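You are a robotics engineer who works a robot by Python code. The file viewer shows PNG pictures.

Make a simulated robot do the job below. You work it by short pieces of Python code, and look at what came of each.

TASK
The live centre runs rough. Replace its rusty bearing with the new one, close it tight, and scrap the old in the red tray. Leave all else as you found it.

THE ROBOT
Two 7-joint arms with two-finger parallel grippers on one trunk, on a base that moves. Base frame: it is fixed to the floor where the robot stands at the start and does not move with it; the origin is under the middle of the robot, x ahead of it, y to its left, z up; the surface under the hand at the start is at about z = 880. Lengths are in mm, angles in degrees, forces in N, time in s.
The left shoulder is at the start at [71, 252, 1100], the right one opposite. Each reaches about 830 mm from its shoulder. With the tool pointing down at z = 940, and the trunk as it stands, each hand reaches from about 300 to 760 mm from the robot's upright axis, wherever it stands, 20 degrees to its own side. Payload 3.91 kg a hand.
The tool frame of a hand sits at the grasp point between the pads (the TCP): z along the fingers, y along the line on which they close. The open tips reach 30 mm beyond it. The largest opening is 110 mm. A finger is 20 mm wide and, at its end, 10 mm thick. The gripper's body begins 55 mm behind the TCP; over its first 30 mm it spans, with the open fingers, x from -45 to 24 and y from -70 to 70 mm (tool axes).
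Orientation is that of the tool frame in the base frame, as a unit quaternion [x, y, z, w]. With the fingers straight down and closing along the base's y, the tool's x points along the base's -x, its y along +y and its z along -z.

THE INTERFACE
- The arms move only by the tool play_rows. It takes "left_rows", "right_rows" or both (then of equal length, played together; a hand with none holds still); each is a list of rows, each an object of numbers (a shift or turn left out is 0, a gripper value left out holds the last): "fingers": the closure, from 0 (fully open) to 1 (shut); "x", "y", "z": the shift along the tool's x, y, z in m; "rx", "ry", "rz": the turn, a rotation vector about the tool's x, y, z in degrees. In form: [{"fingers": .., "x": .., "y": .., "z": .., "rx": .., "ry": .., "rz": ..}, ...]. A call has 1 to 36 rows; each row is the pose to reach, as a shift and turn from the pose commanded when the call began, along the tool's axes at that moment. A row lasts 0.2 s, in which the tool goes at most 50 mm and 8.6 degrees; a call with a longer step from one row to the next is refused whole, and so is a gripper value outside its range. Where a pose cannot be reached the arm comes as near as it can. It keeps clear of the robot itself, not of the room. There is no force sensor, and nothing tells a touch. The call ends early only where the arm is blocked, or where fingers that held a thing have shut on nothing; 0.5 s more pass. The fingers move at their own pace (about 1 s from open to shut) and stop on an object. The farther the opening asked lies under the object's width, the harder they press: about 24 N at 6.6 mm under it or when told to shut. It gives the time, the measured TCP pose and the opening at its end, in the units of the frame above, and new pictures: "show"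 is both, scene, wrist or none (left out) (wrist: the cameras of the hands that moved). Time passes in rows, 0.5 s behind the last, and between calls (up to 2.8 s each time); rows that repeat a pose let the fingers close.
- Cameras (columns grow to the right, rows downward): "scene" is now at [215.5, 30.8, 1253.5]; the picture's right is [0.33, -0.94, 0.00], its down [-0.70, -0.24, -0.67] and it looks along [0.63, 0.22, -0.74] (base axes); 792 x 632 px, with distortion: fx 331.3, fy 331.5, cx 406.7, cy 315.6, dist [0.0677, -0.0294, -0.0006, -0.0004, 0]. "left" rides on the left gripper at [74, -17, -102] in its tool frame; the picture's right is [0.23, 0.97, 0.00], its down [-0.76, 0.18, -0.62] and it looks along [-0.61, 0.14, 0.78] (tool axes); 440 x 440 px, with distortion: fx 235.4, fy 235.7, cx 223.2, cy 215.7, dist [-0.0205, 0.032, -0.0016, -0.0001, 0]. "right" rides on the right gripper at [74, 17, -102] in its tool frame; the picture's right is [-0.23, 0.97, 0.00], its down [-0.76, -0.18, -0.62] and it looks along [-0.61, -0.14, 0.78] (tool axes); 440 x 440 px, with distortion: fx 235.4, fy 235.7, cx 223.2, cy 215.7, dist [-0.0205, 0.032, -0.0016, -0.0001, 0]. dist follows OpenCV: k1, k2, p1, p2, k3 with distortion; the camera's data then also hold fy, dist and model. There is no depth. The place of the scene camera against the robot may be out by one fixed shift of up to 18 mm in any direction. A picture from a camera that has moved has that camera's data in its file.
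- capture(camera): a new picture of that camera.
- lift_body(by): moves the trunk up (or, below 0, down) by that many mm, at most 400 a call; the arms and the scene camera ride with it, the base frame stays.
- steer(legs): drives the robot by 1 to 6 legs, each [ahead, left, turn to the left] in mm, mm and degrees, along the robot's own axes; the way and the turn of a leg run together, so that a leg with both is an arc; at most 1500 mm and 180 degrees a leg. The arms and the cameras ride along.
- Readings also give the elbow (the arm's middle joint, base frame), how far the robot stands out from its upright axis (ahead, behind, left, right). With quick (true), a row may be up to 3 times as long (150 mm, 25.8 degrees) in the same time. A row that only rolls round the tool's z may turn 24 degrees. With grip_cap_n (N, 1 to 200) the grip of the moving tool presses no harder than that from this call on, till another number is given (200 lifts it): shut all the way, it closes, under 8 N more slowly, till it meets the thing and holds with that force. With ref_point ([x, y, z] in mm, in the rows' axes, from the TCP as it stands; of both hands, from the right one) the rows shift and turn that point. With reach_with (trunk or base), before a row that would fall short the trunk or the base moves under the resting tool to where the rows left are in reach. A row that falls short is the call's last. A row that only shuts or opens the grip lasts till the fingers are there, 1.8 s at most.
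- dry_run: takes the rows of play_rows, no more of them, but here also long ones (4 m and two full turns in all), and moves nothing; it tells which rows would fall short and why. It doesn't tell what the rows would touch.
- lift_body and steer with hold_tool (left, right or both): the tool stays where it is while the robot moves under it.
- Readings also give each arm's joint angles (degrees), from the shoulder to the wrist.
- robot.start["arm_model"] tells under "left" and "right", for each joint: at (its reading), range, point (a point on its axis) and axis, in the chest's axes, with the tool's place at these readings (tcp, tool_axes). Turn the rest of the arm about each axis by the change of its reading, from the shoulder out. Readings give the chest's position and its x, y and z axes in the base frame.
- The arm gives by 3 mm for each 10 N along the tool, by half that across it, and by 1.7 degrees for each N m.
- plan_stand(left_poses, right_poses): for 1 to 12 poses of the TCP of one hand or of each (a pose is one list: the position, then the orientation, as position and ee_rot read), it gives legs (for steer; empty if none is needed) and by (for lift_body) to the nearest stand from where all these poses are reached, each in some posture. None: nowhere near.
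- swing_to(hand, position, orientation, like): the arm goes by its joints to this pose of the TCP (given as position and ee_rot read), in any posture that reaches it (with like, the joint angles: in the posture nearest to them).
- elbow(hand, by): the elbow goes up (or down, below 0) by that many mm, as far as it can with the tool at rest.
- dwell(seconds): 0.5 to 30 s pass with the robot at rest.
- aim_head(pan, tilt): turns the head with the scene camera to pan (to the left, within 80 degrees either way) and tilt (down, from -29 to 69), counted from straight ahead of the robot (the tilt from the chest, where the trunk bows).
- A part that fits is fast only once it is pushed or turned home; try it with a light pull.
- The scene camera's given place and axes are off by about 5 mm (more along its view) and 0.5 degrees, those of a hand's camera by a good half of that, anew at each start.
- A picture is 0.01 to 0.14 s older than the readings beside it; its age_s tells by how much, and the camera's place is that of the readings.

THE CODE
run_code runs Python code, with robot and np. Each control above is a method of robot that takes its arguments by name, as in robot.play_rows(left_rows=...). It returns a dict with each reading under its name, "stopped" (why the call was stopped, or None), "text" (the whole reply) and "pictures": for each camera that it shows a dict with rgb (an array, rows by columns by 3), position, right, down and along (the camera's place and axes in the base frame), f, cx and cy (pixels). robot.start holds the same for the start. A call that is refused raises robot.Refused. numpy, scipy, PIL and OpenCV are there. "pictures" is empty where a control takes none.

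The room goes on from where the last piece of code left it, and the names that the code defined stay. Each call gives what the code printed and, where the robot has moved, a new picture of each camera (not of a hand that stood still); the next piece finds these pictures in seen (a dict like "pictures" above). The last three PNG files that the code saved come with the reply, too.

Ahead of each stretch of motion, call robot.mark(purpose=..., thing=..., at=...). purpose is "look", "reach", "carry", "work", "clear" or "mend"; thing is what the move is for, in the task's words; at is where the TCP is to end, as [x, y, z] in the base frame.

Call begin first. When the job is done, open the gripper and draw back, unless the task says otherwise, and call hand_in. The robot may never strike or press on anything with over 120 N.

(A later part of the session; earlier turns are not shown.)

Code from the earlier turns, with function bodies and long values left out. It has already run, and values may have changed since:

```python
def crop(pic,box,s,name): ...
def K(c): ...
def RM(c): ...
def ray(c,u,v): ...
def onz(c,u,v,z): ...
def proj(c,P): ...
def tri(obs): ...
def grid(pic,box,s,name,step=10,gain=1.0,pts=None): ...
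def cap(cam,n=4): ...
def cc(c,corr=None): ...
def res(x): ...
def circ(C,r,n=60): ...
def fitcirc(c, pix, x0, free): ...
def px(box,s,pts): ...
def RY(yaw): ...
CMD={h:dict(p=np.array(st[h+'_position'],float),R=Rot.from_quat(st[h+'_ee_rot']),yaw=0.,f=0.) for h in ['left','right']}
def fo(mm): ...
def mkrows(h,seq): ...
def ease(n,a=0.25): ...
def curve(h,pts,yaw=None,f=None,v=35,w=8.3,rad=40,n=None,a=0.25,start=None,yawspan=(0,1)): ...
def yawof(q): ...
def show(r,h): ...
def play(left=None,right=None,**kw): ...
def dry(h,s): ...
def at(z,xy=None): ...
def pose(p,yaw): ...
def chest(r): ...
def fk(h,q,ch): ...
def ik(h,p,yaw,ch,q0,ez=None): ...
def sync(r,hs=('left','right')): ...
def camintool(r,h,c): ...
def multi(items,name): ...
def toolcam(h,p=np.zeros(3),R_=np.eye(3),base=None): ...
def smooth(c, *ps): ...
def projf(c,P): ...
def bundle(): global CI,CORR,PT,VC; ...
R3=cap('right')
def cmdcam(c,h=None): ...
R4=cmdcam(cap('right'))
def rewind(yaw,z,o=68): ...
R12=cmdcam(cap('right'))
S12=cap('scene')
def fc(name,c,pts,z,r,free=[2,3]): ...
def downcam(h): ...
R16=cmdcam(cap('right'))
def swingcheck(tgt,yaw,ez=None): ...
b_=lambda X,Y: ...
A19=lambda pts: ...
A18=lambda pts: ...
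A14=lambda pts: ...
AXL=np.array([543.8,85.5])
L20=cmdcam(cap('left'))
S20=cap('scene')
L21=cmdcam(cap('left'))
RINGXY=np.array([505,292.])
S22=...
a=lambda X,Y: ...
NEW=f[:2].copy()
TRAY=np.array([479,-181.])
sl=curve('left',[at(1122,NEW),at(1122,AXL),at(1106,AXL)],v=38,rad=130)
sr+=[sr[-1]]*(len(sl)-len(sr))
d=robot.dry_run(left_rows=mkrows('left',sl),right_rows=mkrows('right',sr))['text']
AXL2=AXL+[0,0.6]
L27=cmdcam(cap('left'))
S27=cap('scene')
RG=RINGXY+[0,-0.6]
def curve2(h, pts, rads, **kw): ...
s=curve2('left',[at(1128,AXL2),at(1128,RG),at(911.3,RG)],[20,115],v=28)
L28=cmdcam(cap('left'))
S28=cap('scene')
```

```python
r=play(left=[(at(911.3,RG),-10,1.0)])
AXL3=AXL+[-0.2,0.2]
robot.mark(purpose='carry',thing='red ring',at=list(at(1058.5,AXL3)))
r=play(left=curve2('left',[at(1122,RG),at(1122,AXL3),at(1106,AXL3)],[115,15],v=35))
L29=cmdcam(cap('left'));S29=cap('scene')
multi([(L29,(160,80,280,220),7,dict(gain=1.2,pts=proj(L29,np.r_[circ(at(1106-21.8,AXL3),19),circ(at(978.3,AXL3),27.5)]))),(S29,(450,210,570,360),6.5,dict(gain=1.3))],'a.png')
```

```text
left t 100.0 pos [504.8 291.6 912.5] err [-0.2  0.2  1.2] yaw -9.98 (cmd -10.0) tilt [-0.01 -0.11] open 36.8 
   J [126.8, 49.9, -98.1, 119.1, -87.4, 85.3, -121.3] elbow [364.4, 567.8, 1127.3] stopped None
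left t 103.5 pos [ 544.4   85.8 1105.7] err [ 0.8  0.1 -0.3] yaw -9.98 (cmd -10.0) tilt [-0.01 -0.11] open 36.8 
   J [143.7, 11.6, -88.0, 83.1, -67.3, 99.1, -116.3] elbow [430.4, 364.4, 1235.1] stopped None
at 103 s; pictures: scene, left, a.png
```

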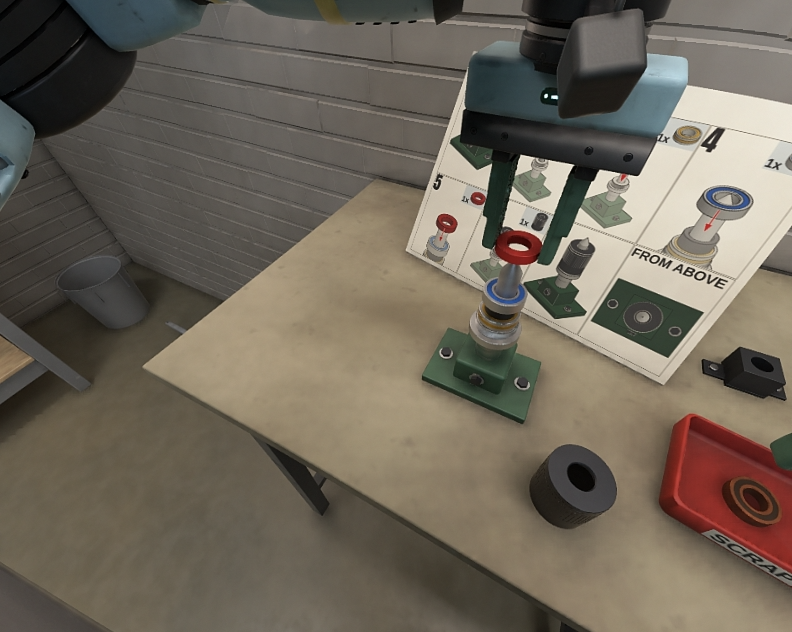

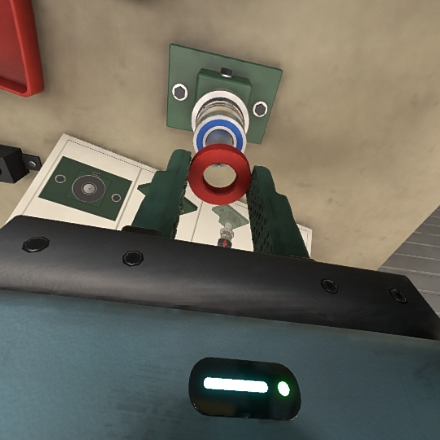

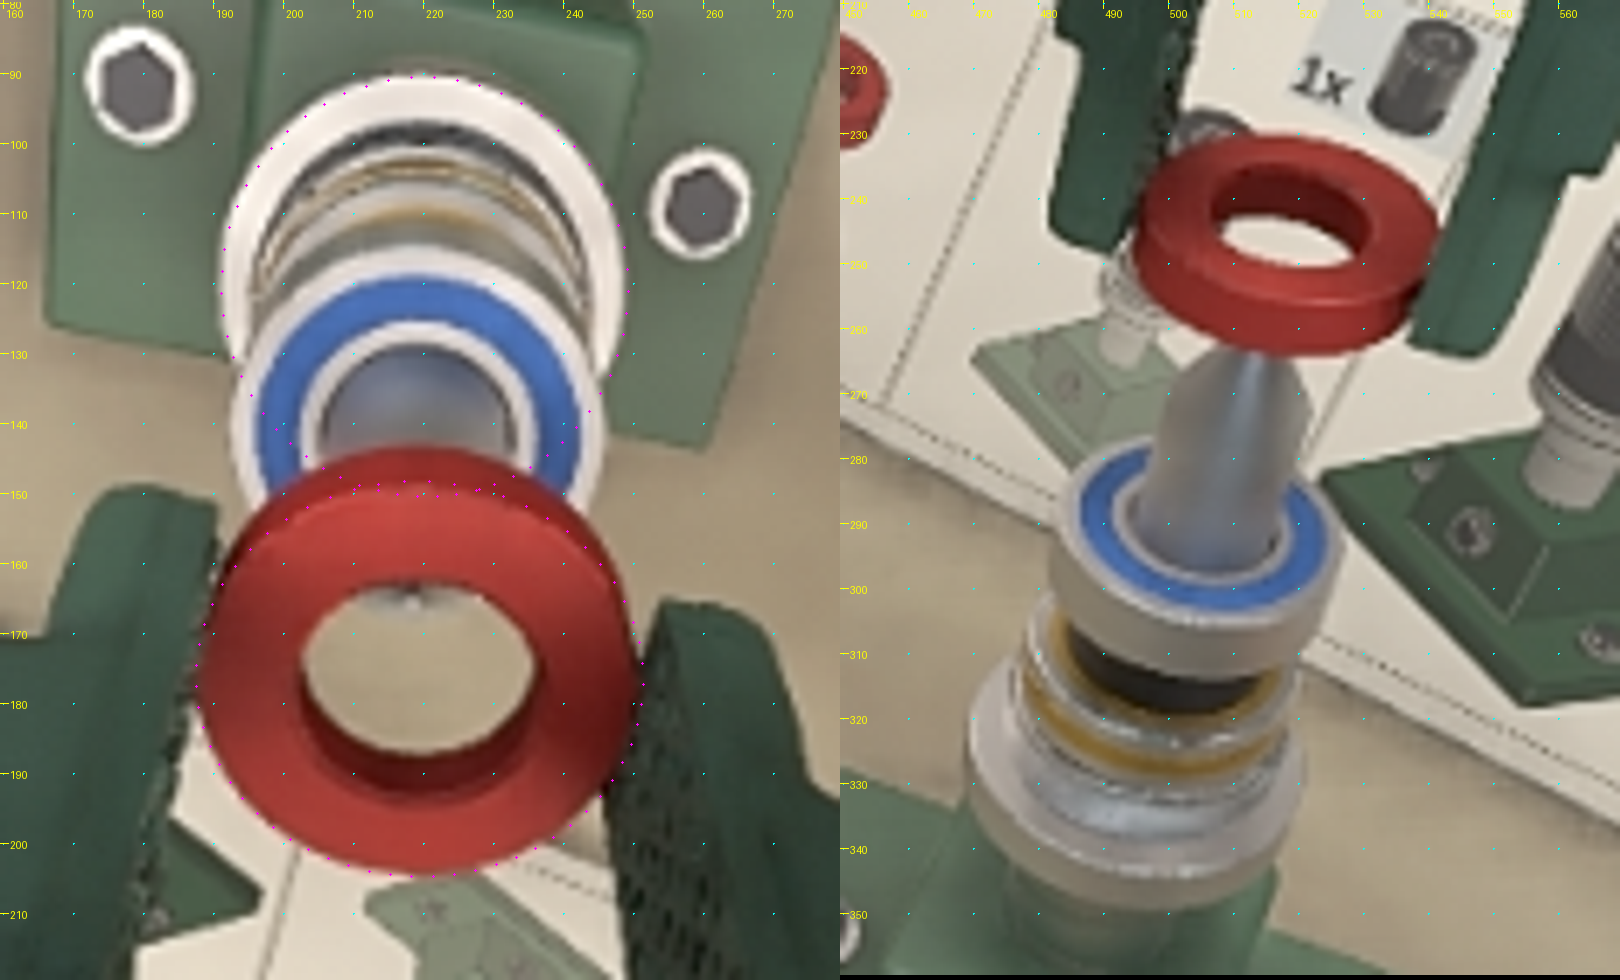

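```python
robot.mark(purpose='work',thing='red ring (seat on the bearing)',at=list(at(1058.5,AXL3)))
r=play(left=curve('left',[at(1056.7,AXL3)],v=7))
L30=cmdcam(cap('left'));S30=cap('scene')
multi([(L20,(160,100,280,230),6,dict(gain=1.2)),(L30,(160,100,280,230),6,dict(gain=1.2))],'a.png')
multi([(S20,(450,240,560,360),7.5,dict(gain=1.3)),(S30,(450,240,560,360),7.5,dict(gain=1.3))],'b.png')
T=downcam('right')
print('R16',fitcirc(T,px((150,105),5,[(116,540),(135,612),(200,688),(290,730),(385,741),(500,716),(600,650),(645,580),(659,520),(385,311)]),[0,0,12,27.3],[0,1,2]))
print('R3',fitcirc(T,px((130,100),6,[(926,690),(900,775),(830,865),(760,905),(500,928),(400,895),(320,830),(275,750),(600,427),(740,455)]),[0,0,12,27.3],[0,1,2]))
multi([(R3,(150,105,310,270),5,dict(gain=1.6)),(R16,(150,105,310,270),5,dict(gain=1.6))],'c.png')
```

```text
left t 105.8 pos [ 543.5   86.7 1059.8] err [-0.1  1.   3.1] yaw -9.98 (cmd -10.0) tilt [-0.02 -0.23] open 36.8 
   J [139.6, 12.8, -89.8, 87.6, -70.8, 95.1, -114.3] elbow [438.6, 378.8, 1210.8] stopped None
R16 (array([-1.33, -0.34,  9.08, 27.3 ]), array([-0.31, -0.09,  0.31,  0.29,  0.08, -0.41, -0.29, -0.02,  0.43, -0.01]))
R3 (array([-0.25,  0.7 , 11.3 , 27.3 ]), array([ 0.14, -0.13,  0.29, -0.  , -0.5 ,  0.14,  0.12,  0.12,  0.05, -0.24]))
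at 106 s; pictures: scene, left, a.png, b.png, c.png
```

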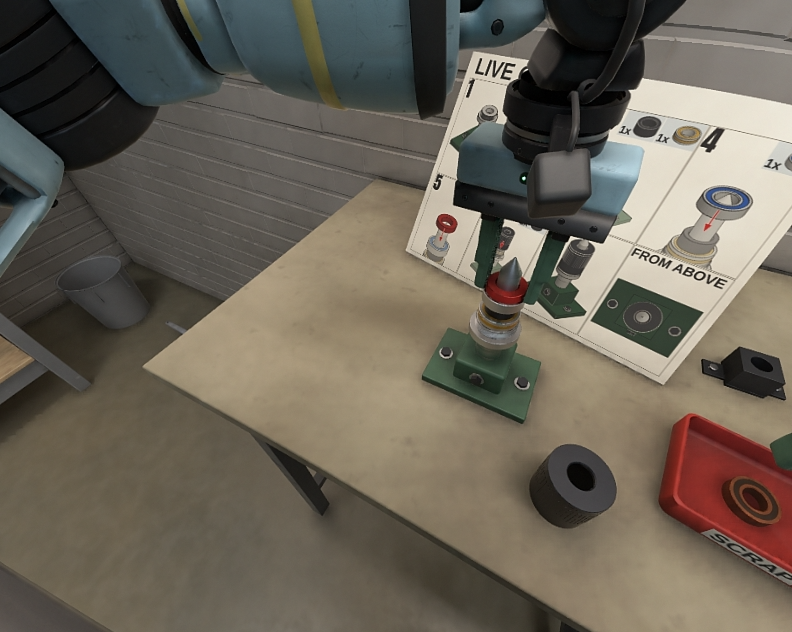

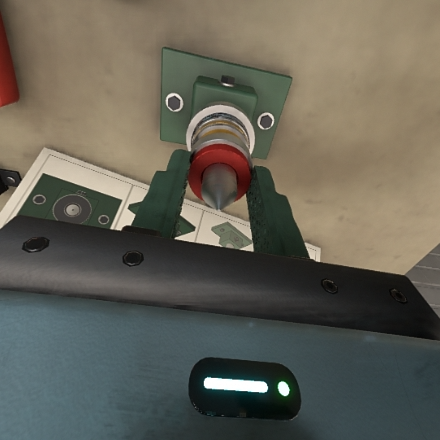

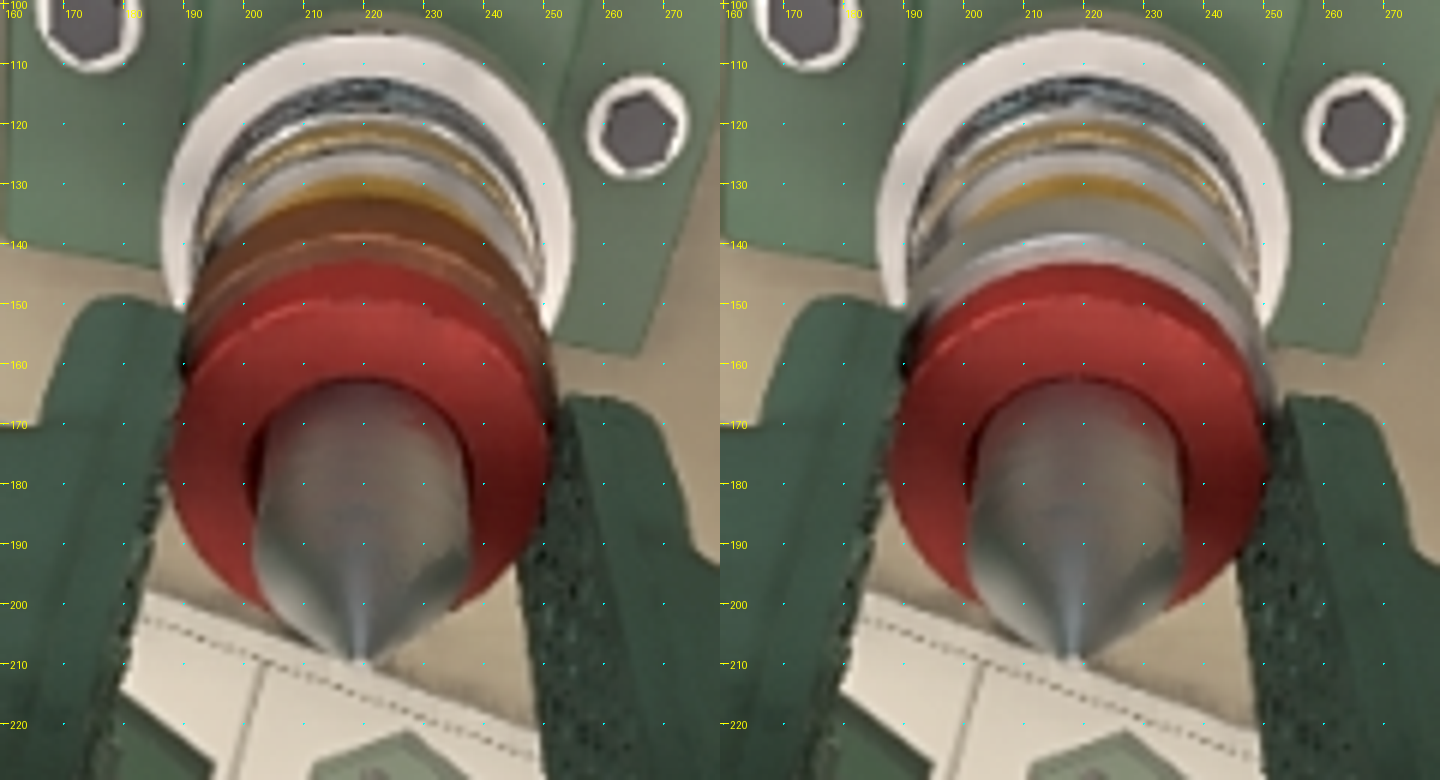

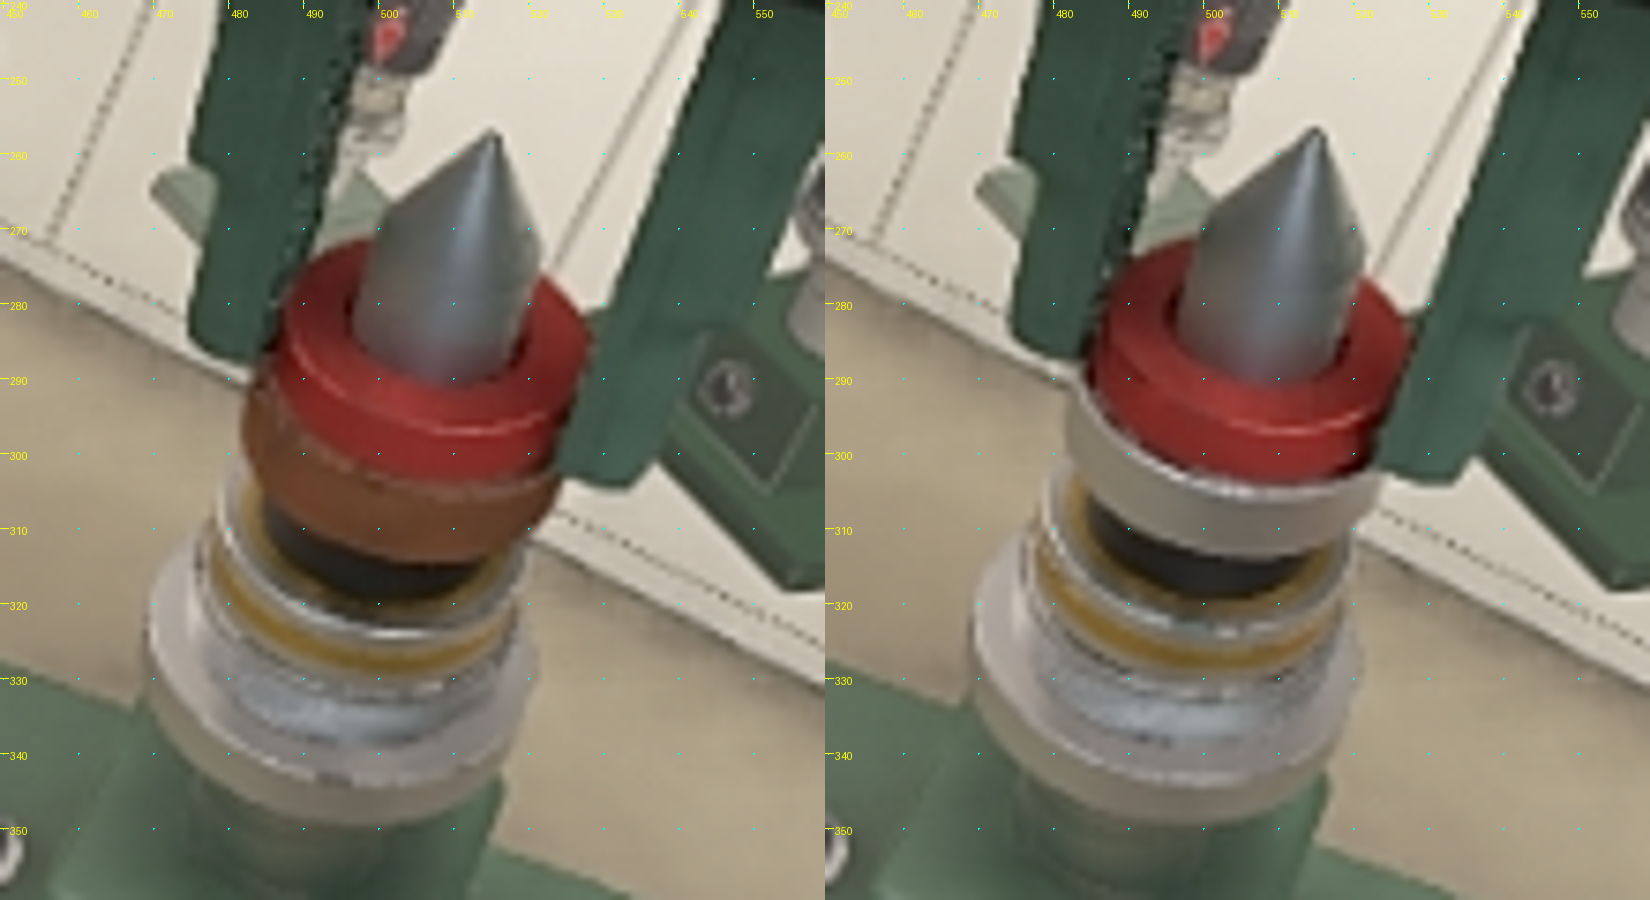

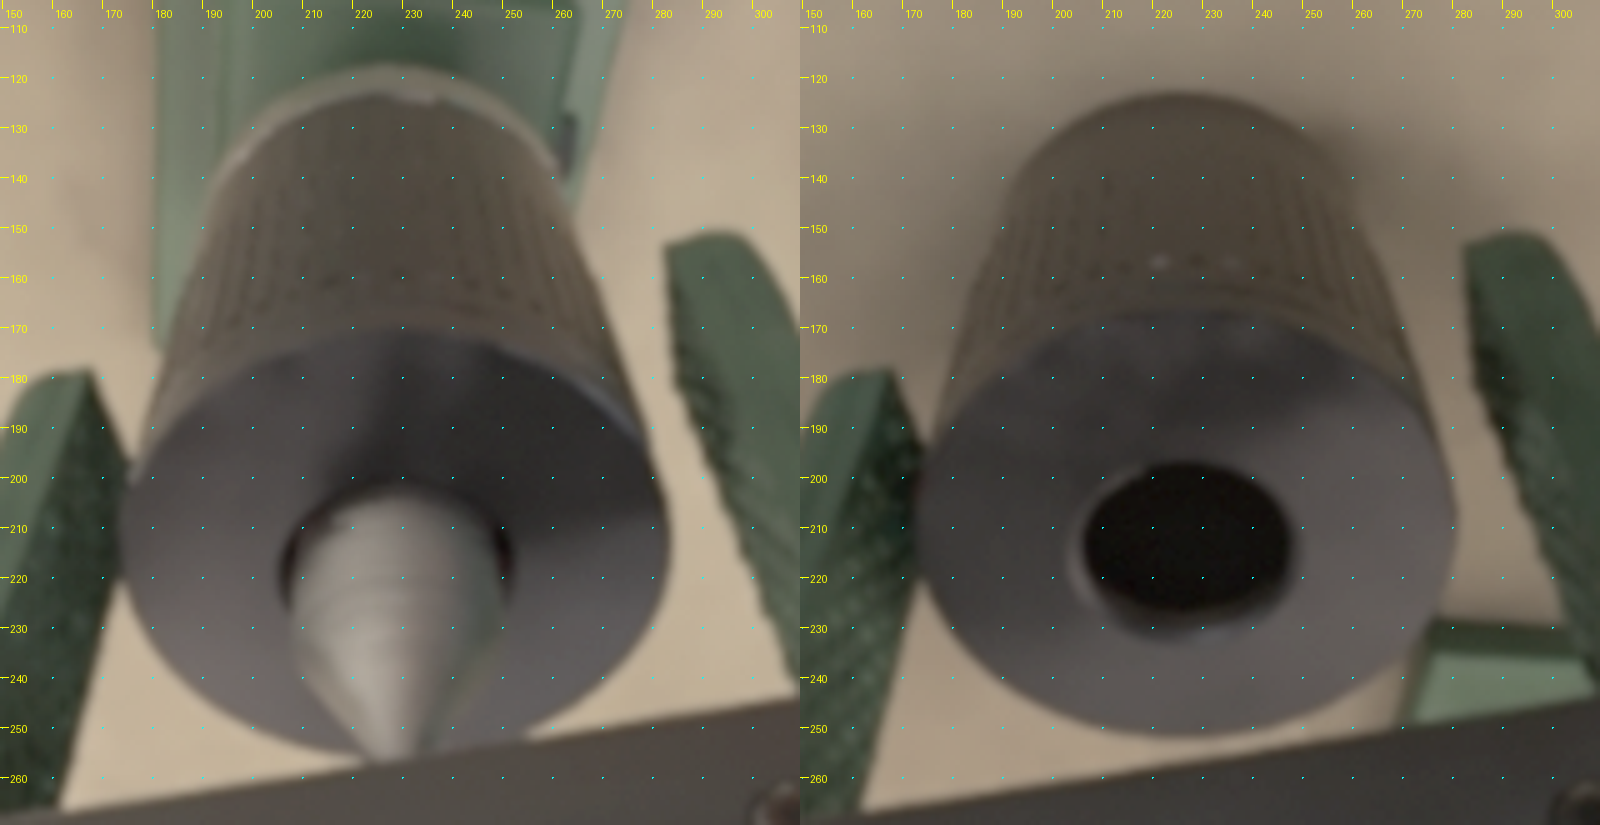

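```python
LW=np.array([470,320,1128.]);CP=np.array([427,-12.4])
robot.mark(purpose='clear',thing='red ring',at=list(LW))
r=play(left=[(at(1059,AXL3),-10,None),(at(1059,AXL3),-10,fo(58))])
robot.mark(purpose='reach',thing='cap of the live centre',at=list(at(931.2,CP)))
sl=curve2('left',[at(1128,AXL3),LW],[20],v=30)
sr=[(CMD['right']['p'],0,None)]*5+curve2('right',[at(1005,CP),at(931.2,CP)],[22],v=28,yaw=30,f=fo(74),yawspan=(0,.7))
sl+=[sl[-1]]*(len(sr)-len(sl))
print([int(np.linalg.norm((a[0]-b[0])[:2])) for a,b in zip(sl,sr)])
d=robot.dry_run(left_rows=mkrows('left',sl),right_rows=mkrows('right',sr))['text'];print(d)
if 'every row' in d:
    r=play(left=sl,right=sr)
    R31=cmdcam(cap('right'));S31=cap('scene');L31=cmdcam(cap('left'))
    multi([(R4,(150,105,310,270),5,dict(gain=1.6)),(R31,(150,105,310,270),5,dict(gain=1.6))],'a.png')
```

```text
left t 106.5 pos [ 545.9   87.2 1058.3] err [ 2.3  1.5 -0.7] yaw -9.98 (cmd -10.0) tilt [-0.02 -0.23] open 57.9 
   J [139.5, 12.8, -89.9, 87.6, -70.9, 95.0, -114.3] elbow [444.0, 374.2, 1212.5] stopped None
[274, 274, 274, 281, 305, 325, 338, 343, 345, 347, 348, 344, 334, 335, 335, 335, 335]
every row is in reach
left t 110.3 pos [ 470.1  320.4 1128.9] err [0.1 0.4 0.9] yaw -9.98 (cmd -10.0) tilt [-0.02 -0.23] open 57.9 
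   J [147.4, 51.7, -83.3, 112.8, -62.0, 108.3, -123.4] elbow [332.9, 572.0, 1207.4] stopped None
right t 110.3 pos [427.5 -13.  930.4] err [ 0.5 -0.6 -0.8] yaw 29.91 (cmd 30.0) tilt [-0.14  0.08] open 74.1 
   J [131.7, 31.2, -97.9, 127.6, -82.8, 82.4, -114.6] elbow [424.9, -320.2, 1157.3] stopped None
at 110 s; pictures: scene, right, left, a.png
```

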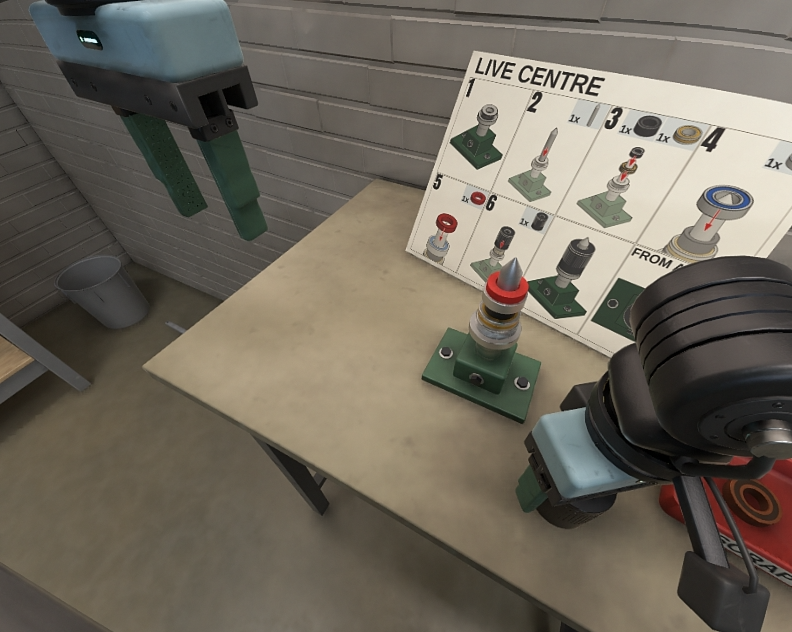

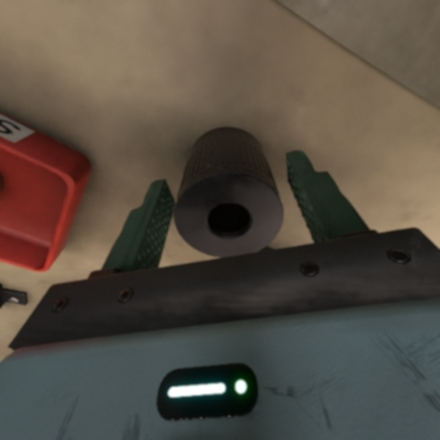

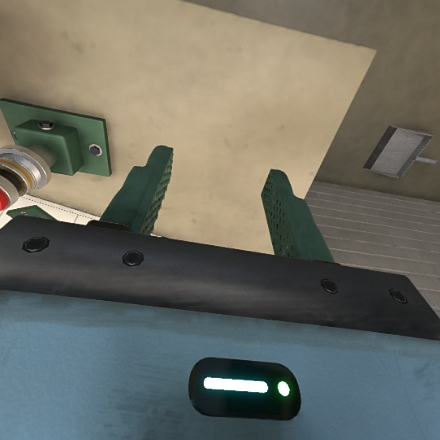

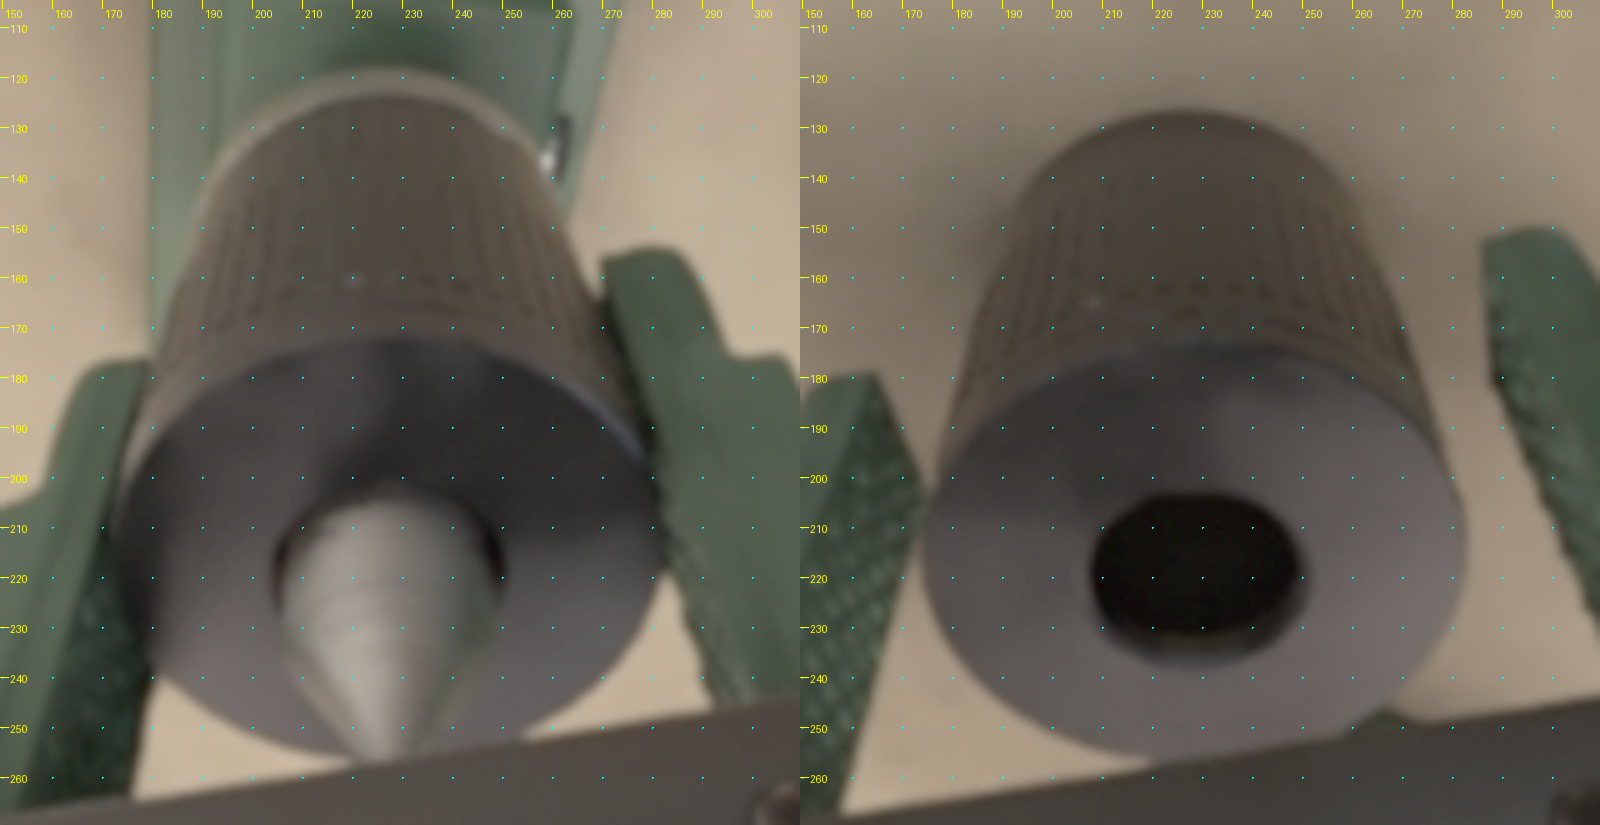

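```python
r=play(right=[(at(931.2,CP),30,1.0)])
AXR=np.array([544.0,86.1])
robot.mark(purpose='carry',thing='cap of the live centre',at=list(at(1039,AXR)))
s=curve2('right',[at(1140,CP),at(1140,AXR),at(1124,AXR)],[70,15],v=30,yaw=58,yawspan=(.15,.9))
d=robot.dry_run(right_rows=mkrows('right',s))['text'];print(d)
if 'every row' in d:
    r=play(right=s)
    R32=cmdcam(cap('right'));S32=cap('scene');L32=cmdcam(cap('left'))
    multi([(R32,(150,70,310,270),5,dict(gain=1.4,pts=proj(R32,np.r_[circ(at(1124+11.3,AXR),27.3),circ(at(978.3,AXR),27.5)]))),(S32,(450,150,600,360),4.7,dict(gain=1.3))],'a.png')
```

```text
right t 111.4 pos [427.5 -12.9 930.6] err [ 0.5 -0.5 -0.6] yaw 30.38 (cmd 30.0) tilt [0.08 0.14] open 54.8 
   J [131.7, 31.1, -97.8, 127.6, -82.9, 82.5, -114.9] elbow [424.9, -320.2, 1157.3] stopped None
every row is in reach
right t 114.7 pos [ 542.1   86.6 1123. ] err [-1.9  0.5 -1. ] yaw 58.00 (cmd 58.0) tilt [-0.31  0.09] open 54.8 
   J [142.7, 8.5, -83.8, 78.9, -68.7, 103.2, -163.7] elbow [438.1, -193.7, 1232.6] stopped None
at 115 s; pictures: scene, right, a.png
```

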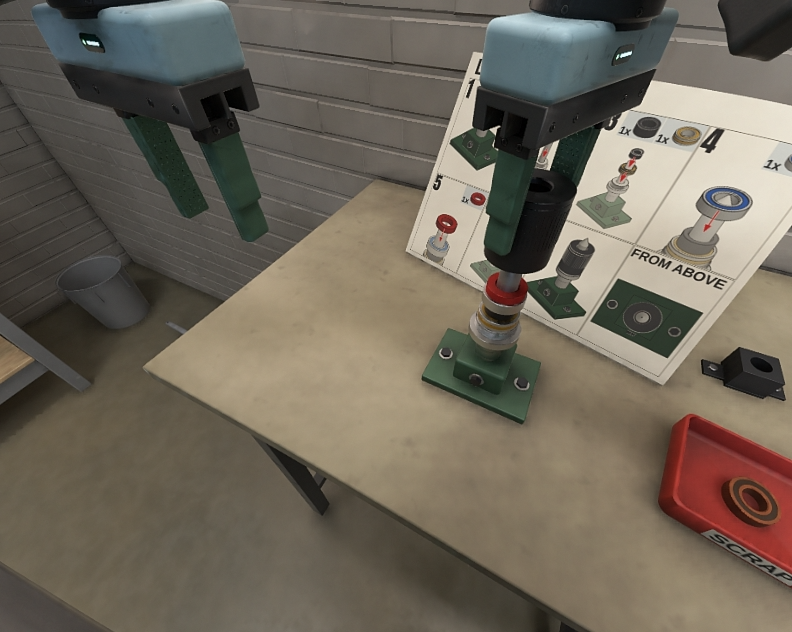

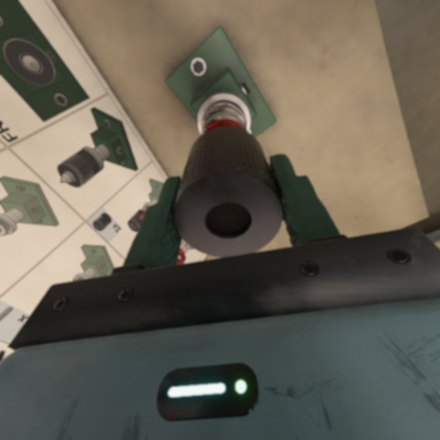

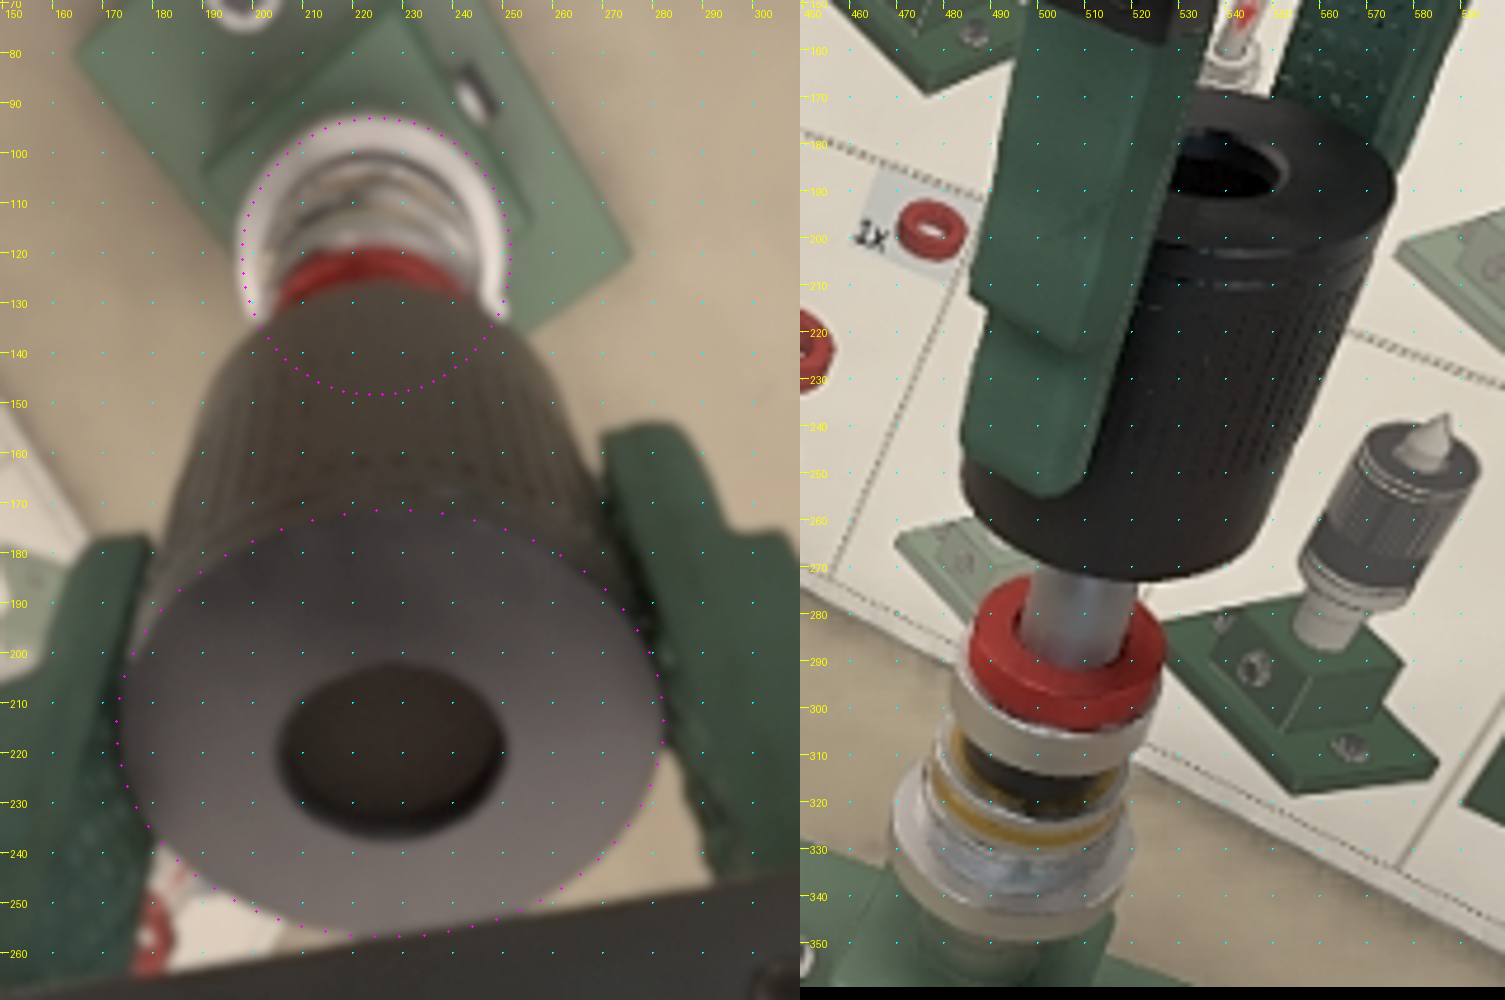

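```python
AXR=np.array([544.1,85.4])
r=play(right=[(at(1121,AXR),58,None)]+curve('right',[at(1071,AXR)],v=9,start=(at(1121,AXR),58,1)))
R33=cmdcam(cap('right'));S33=cap('scene')
multi([(R33,(150,70,310,270),5,dict(gain=1.4,pts=proj(R33,np.r_[circ(at(1071+11.3,AXR),27.3),circ(at(978.3,AXR),27.5)]))),(S33,(450,200,600,360),6,dict(gain=1.3))],'a.png')
```

```text
right t 117.0 pos [ 544.7   84.8 1070.4] err [ 0.6 -0.6 -0.6] yaw 57.90 (cmd 58.0) tilt [-0.47  0.13] open 54.8 
   J [137.8, 10.2, -85.9, 84.6, -72.4, 98.6, -161.5] elbow [448.6, -202.4, 1202.7] stopped None
at 117 s; pictures: scene, right, a.png
```

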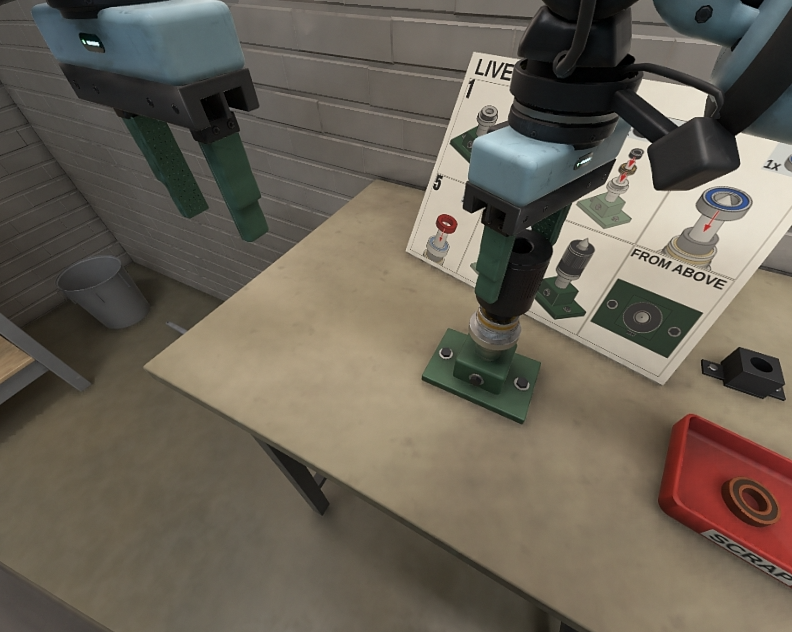

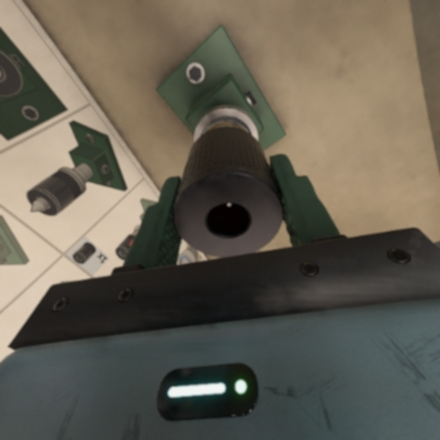

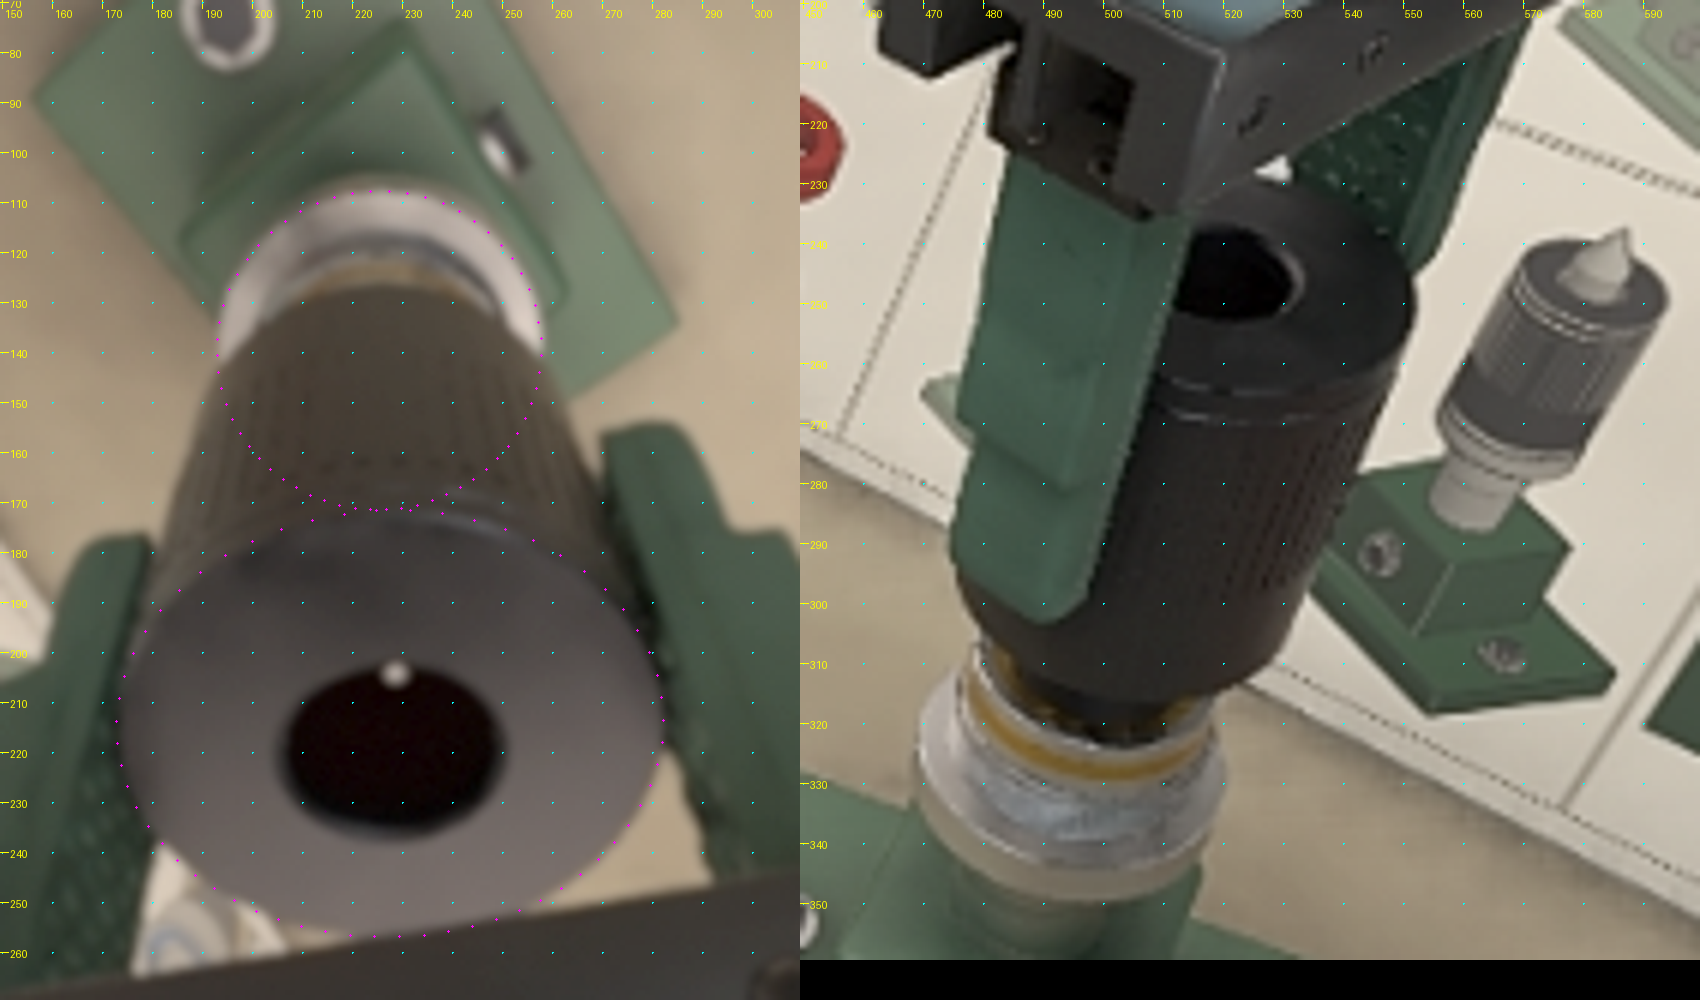

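```python
AXR=np.array([543.9,85.8])
r=play(right=curve('right',[at(1037,AXR)],v=7))
R34=cmdcam(cap('right'));S34=cap('scene')
multi([(R12,(150,105,310,270),5,dict(gain=1.6)),(R34,(150,105,310,270),5,dict(gain=1.6))],'a.png')
multi([(S12,(450,270,550,370),8,dict(gain=1.6)),(S34,(450,270,550,370),8,dict(gain=1.6))],'b.png')
```

```text
right t 118.7 pos [ 542.8   85.8 1039.1] err [-1.1  0.   2.1] yaw 57.90 (cmd 58.0) tilt [ 0.06 -0.1 ] open 54.8 
   J [135.7, 11.0, -88.5, 87.7, -74.4, 95.1, -160.3] elbow [450.5, -207.4, 1193.0] stopped None
at 119 s; pictures: scene, right, a.png, b.png
```

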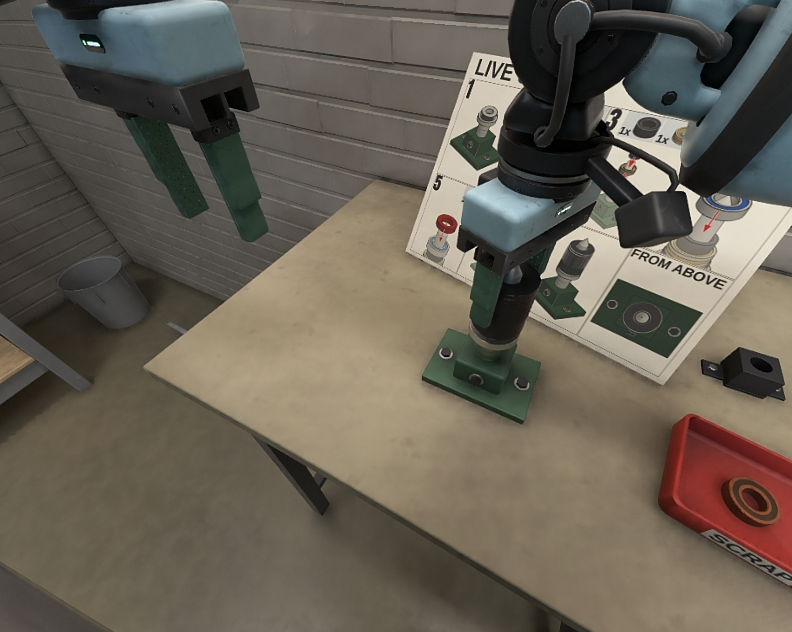

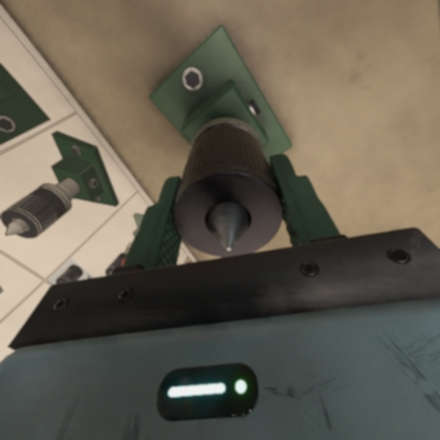

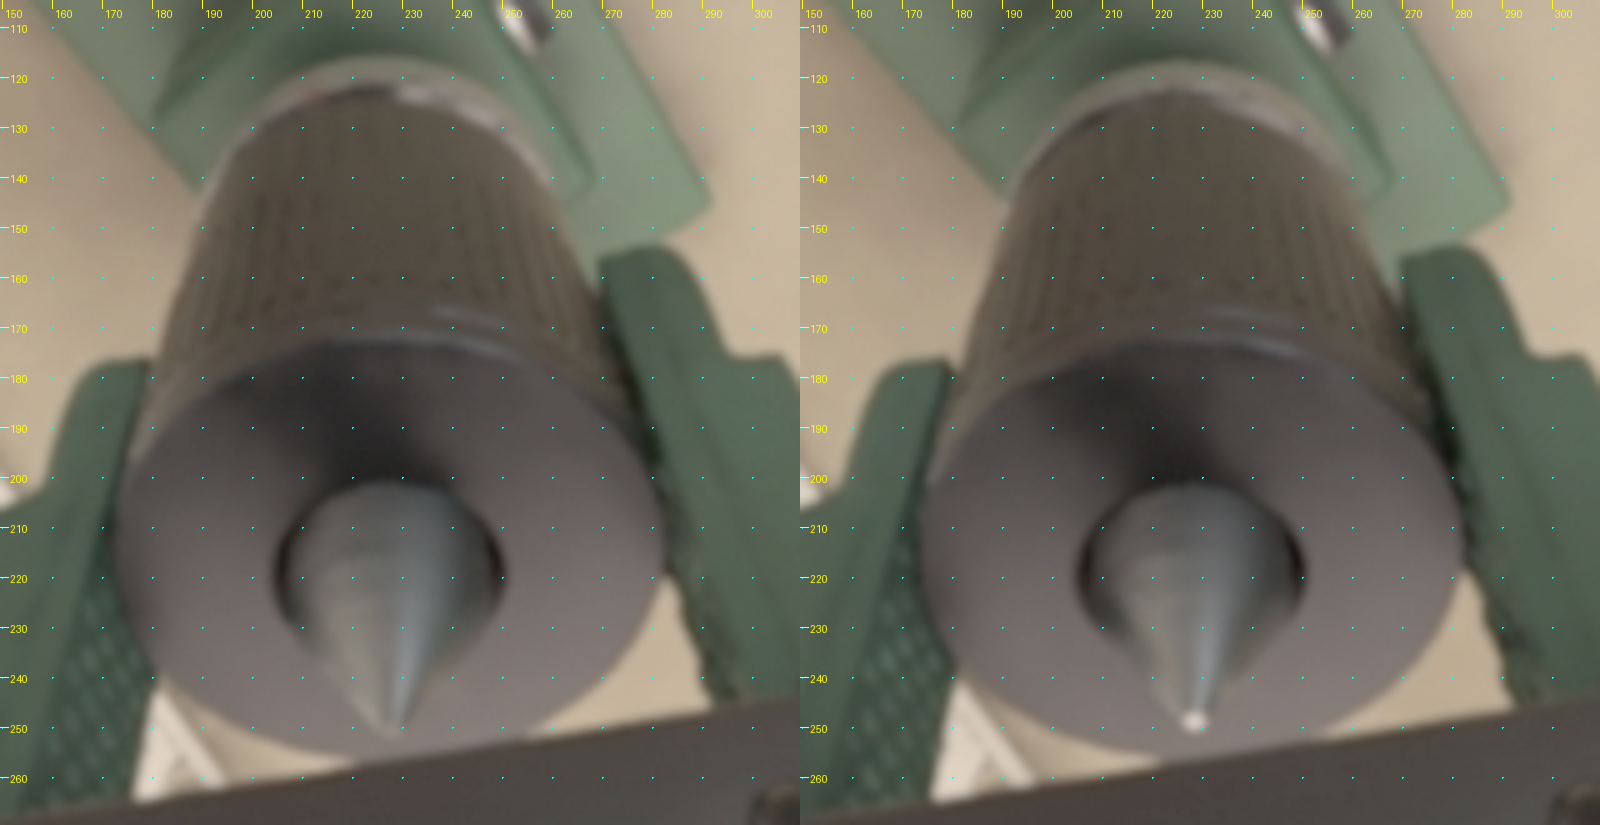

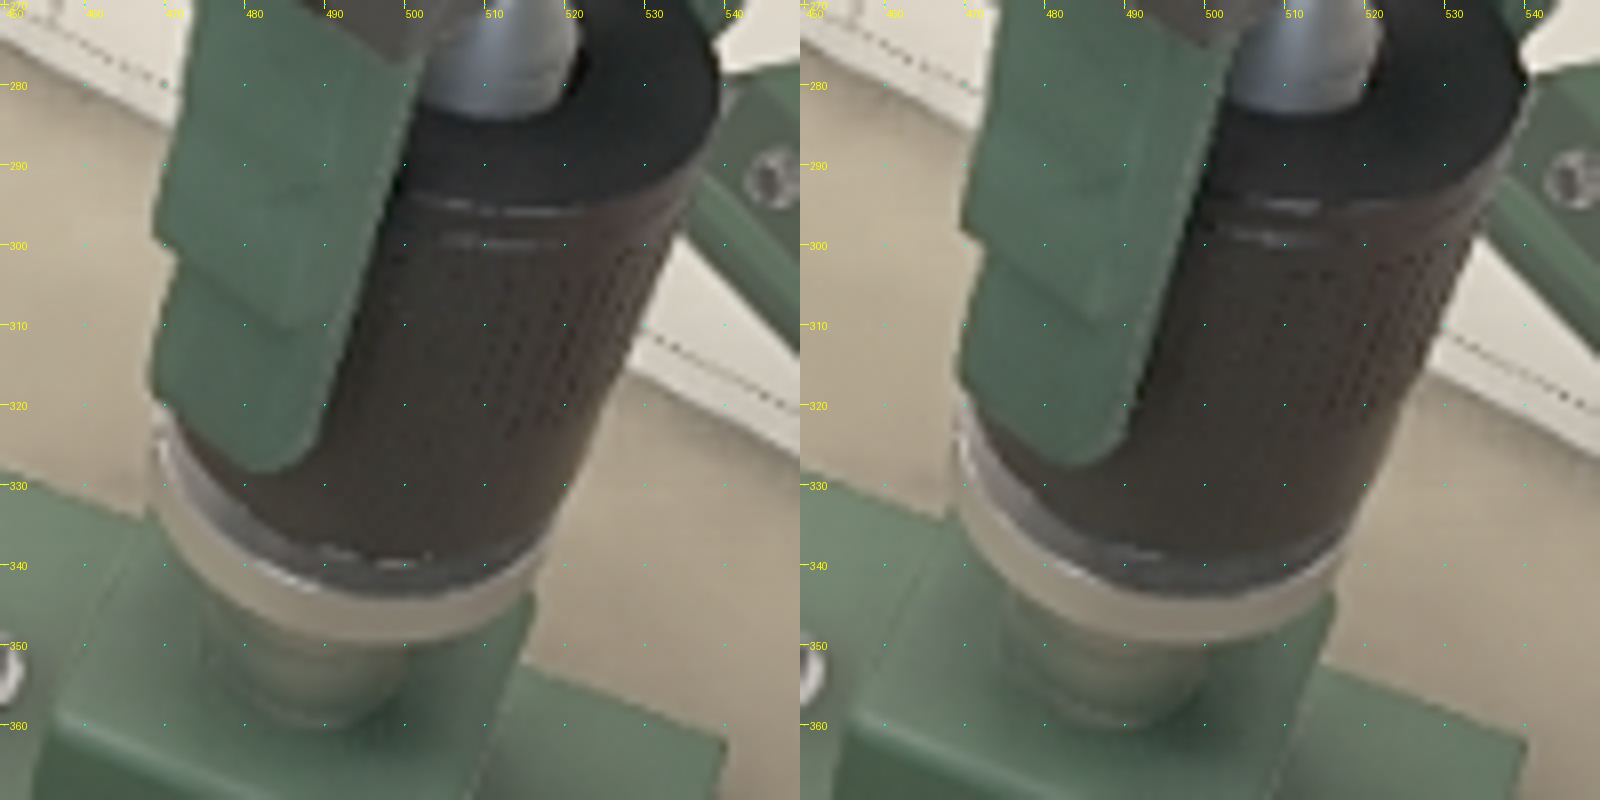

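```python
robot.mark(purpose='work',thing='cap of the live centre (screw tight)',at=list(at(1031,AXR)))
r=play(right=curve('right',[at(1035,AXR)],yaw=-262,w=20,a=.2))
R35=cmdcam(cap('right'));S35=cap('scene');L35=cap('left')
multi([(R34,(150,105,310,270),5,dict(gain=1.6)),(R35,(150,105,310,270),5,dict(gain=1.6))],'a.png')
multi([(S34,(450,270,550,370),8,dict(gain=1.6)),(S35,(450,270,550,370),8,dict(gain=1.6))],'b.png')
```

```text
right t 123.1 pos [ 543.7   85.8 1036.7] err [-0.2  0.   1.7] yaw 97.87 (cmd -262.0) tilt [ 0.09 -0.08] open 54.8 
   J [157.1, 6.2, -116.6, 87.7, -50.4, 74.3, 148.9] elbow [404.2, -182.1, 1291.8] stopped None
at 123 s; pictures: scene, right, a.png, b.png
```

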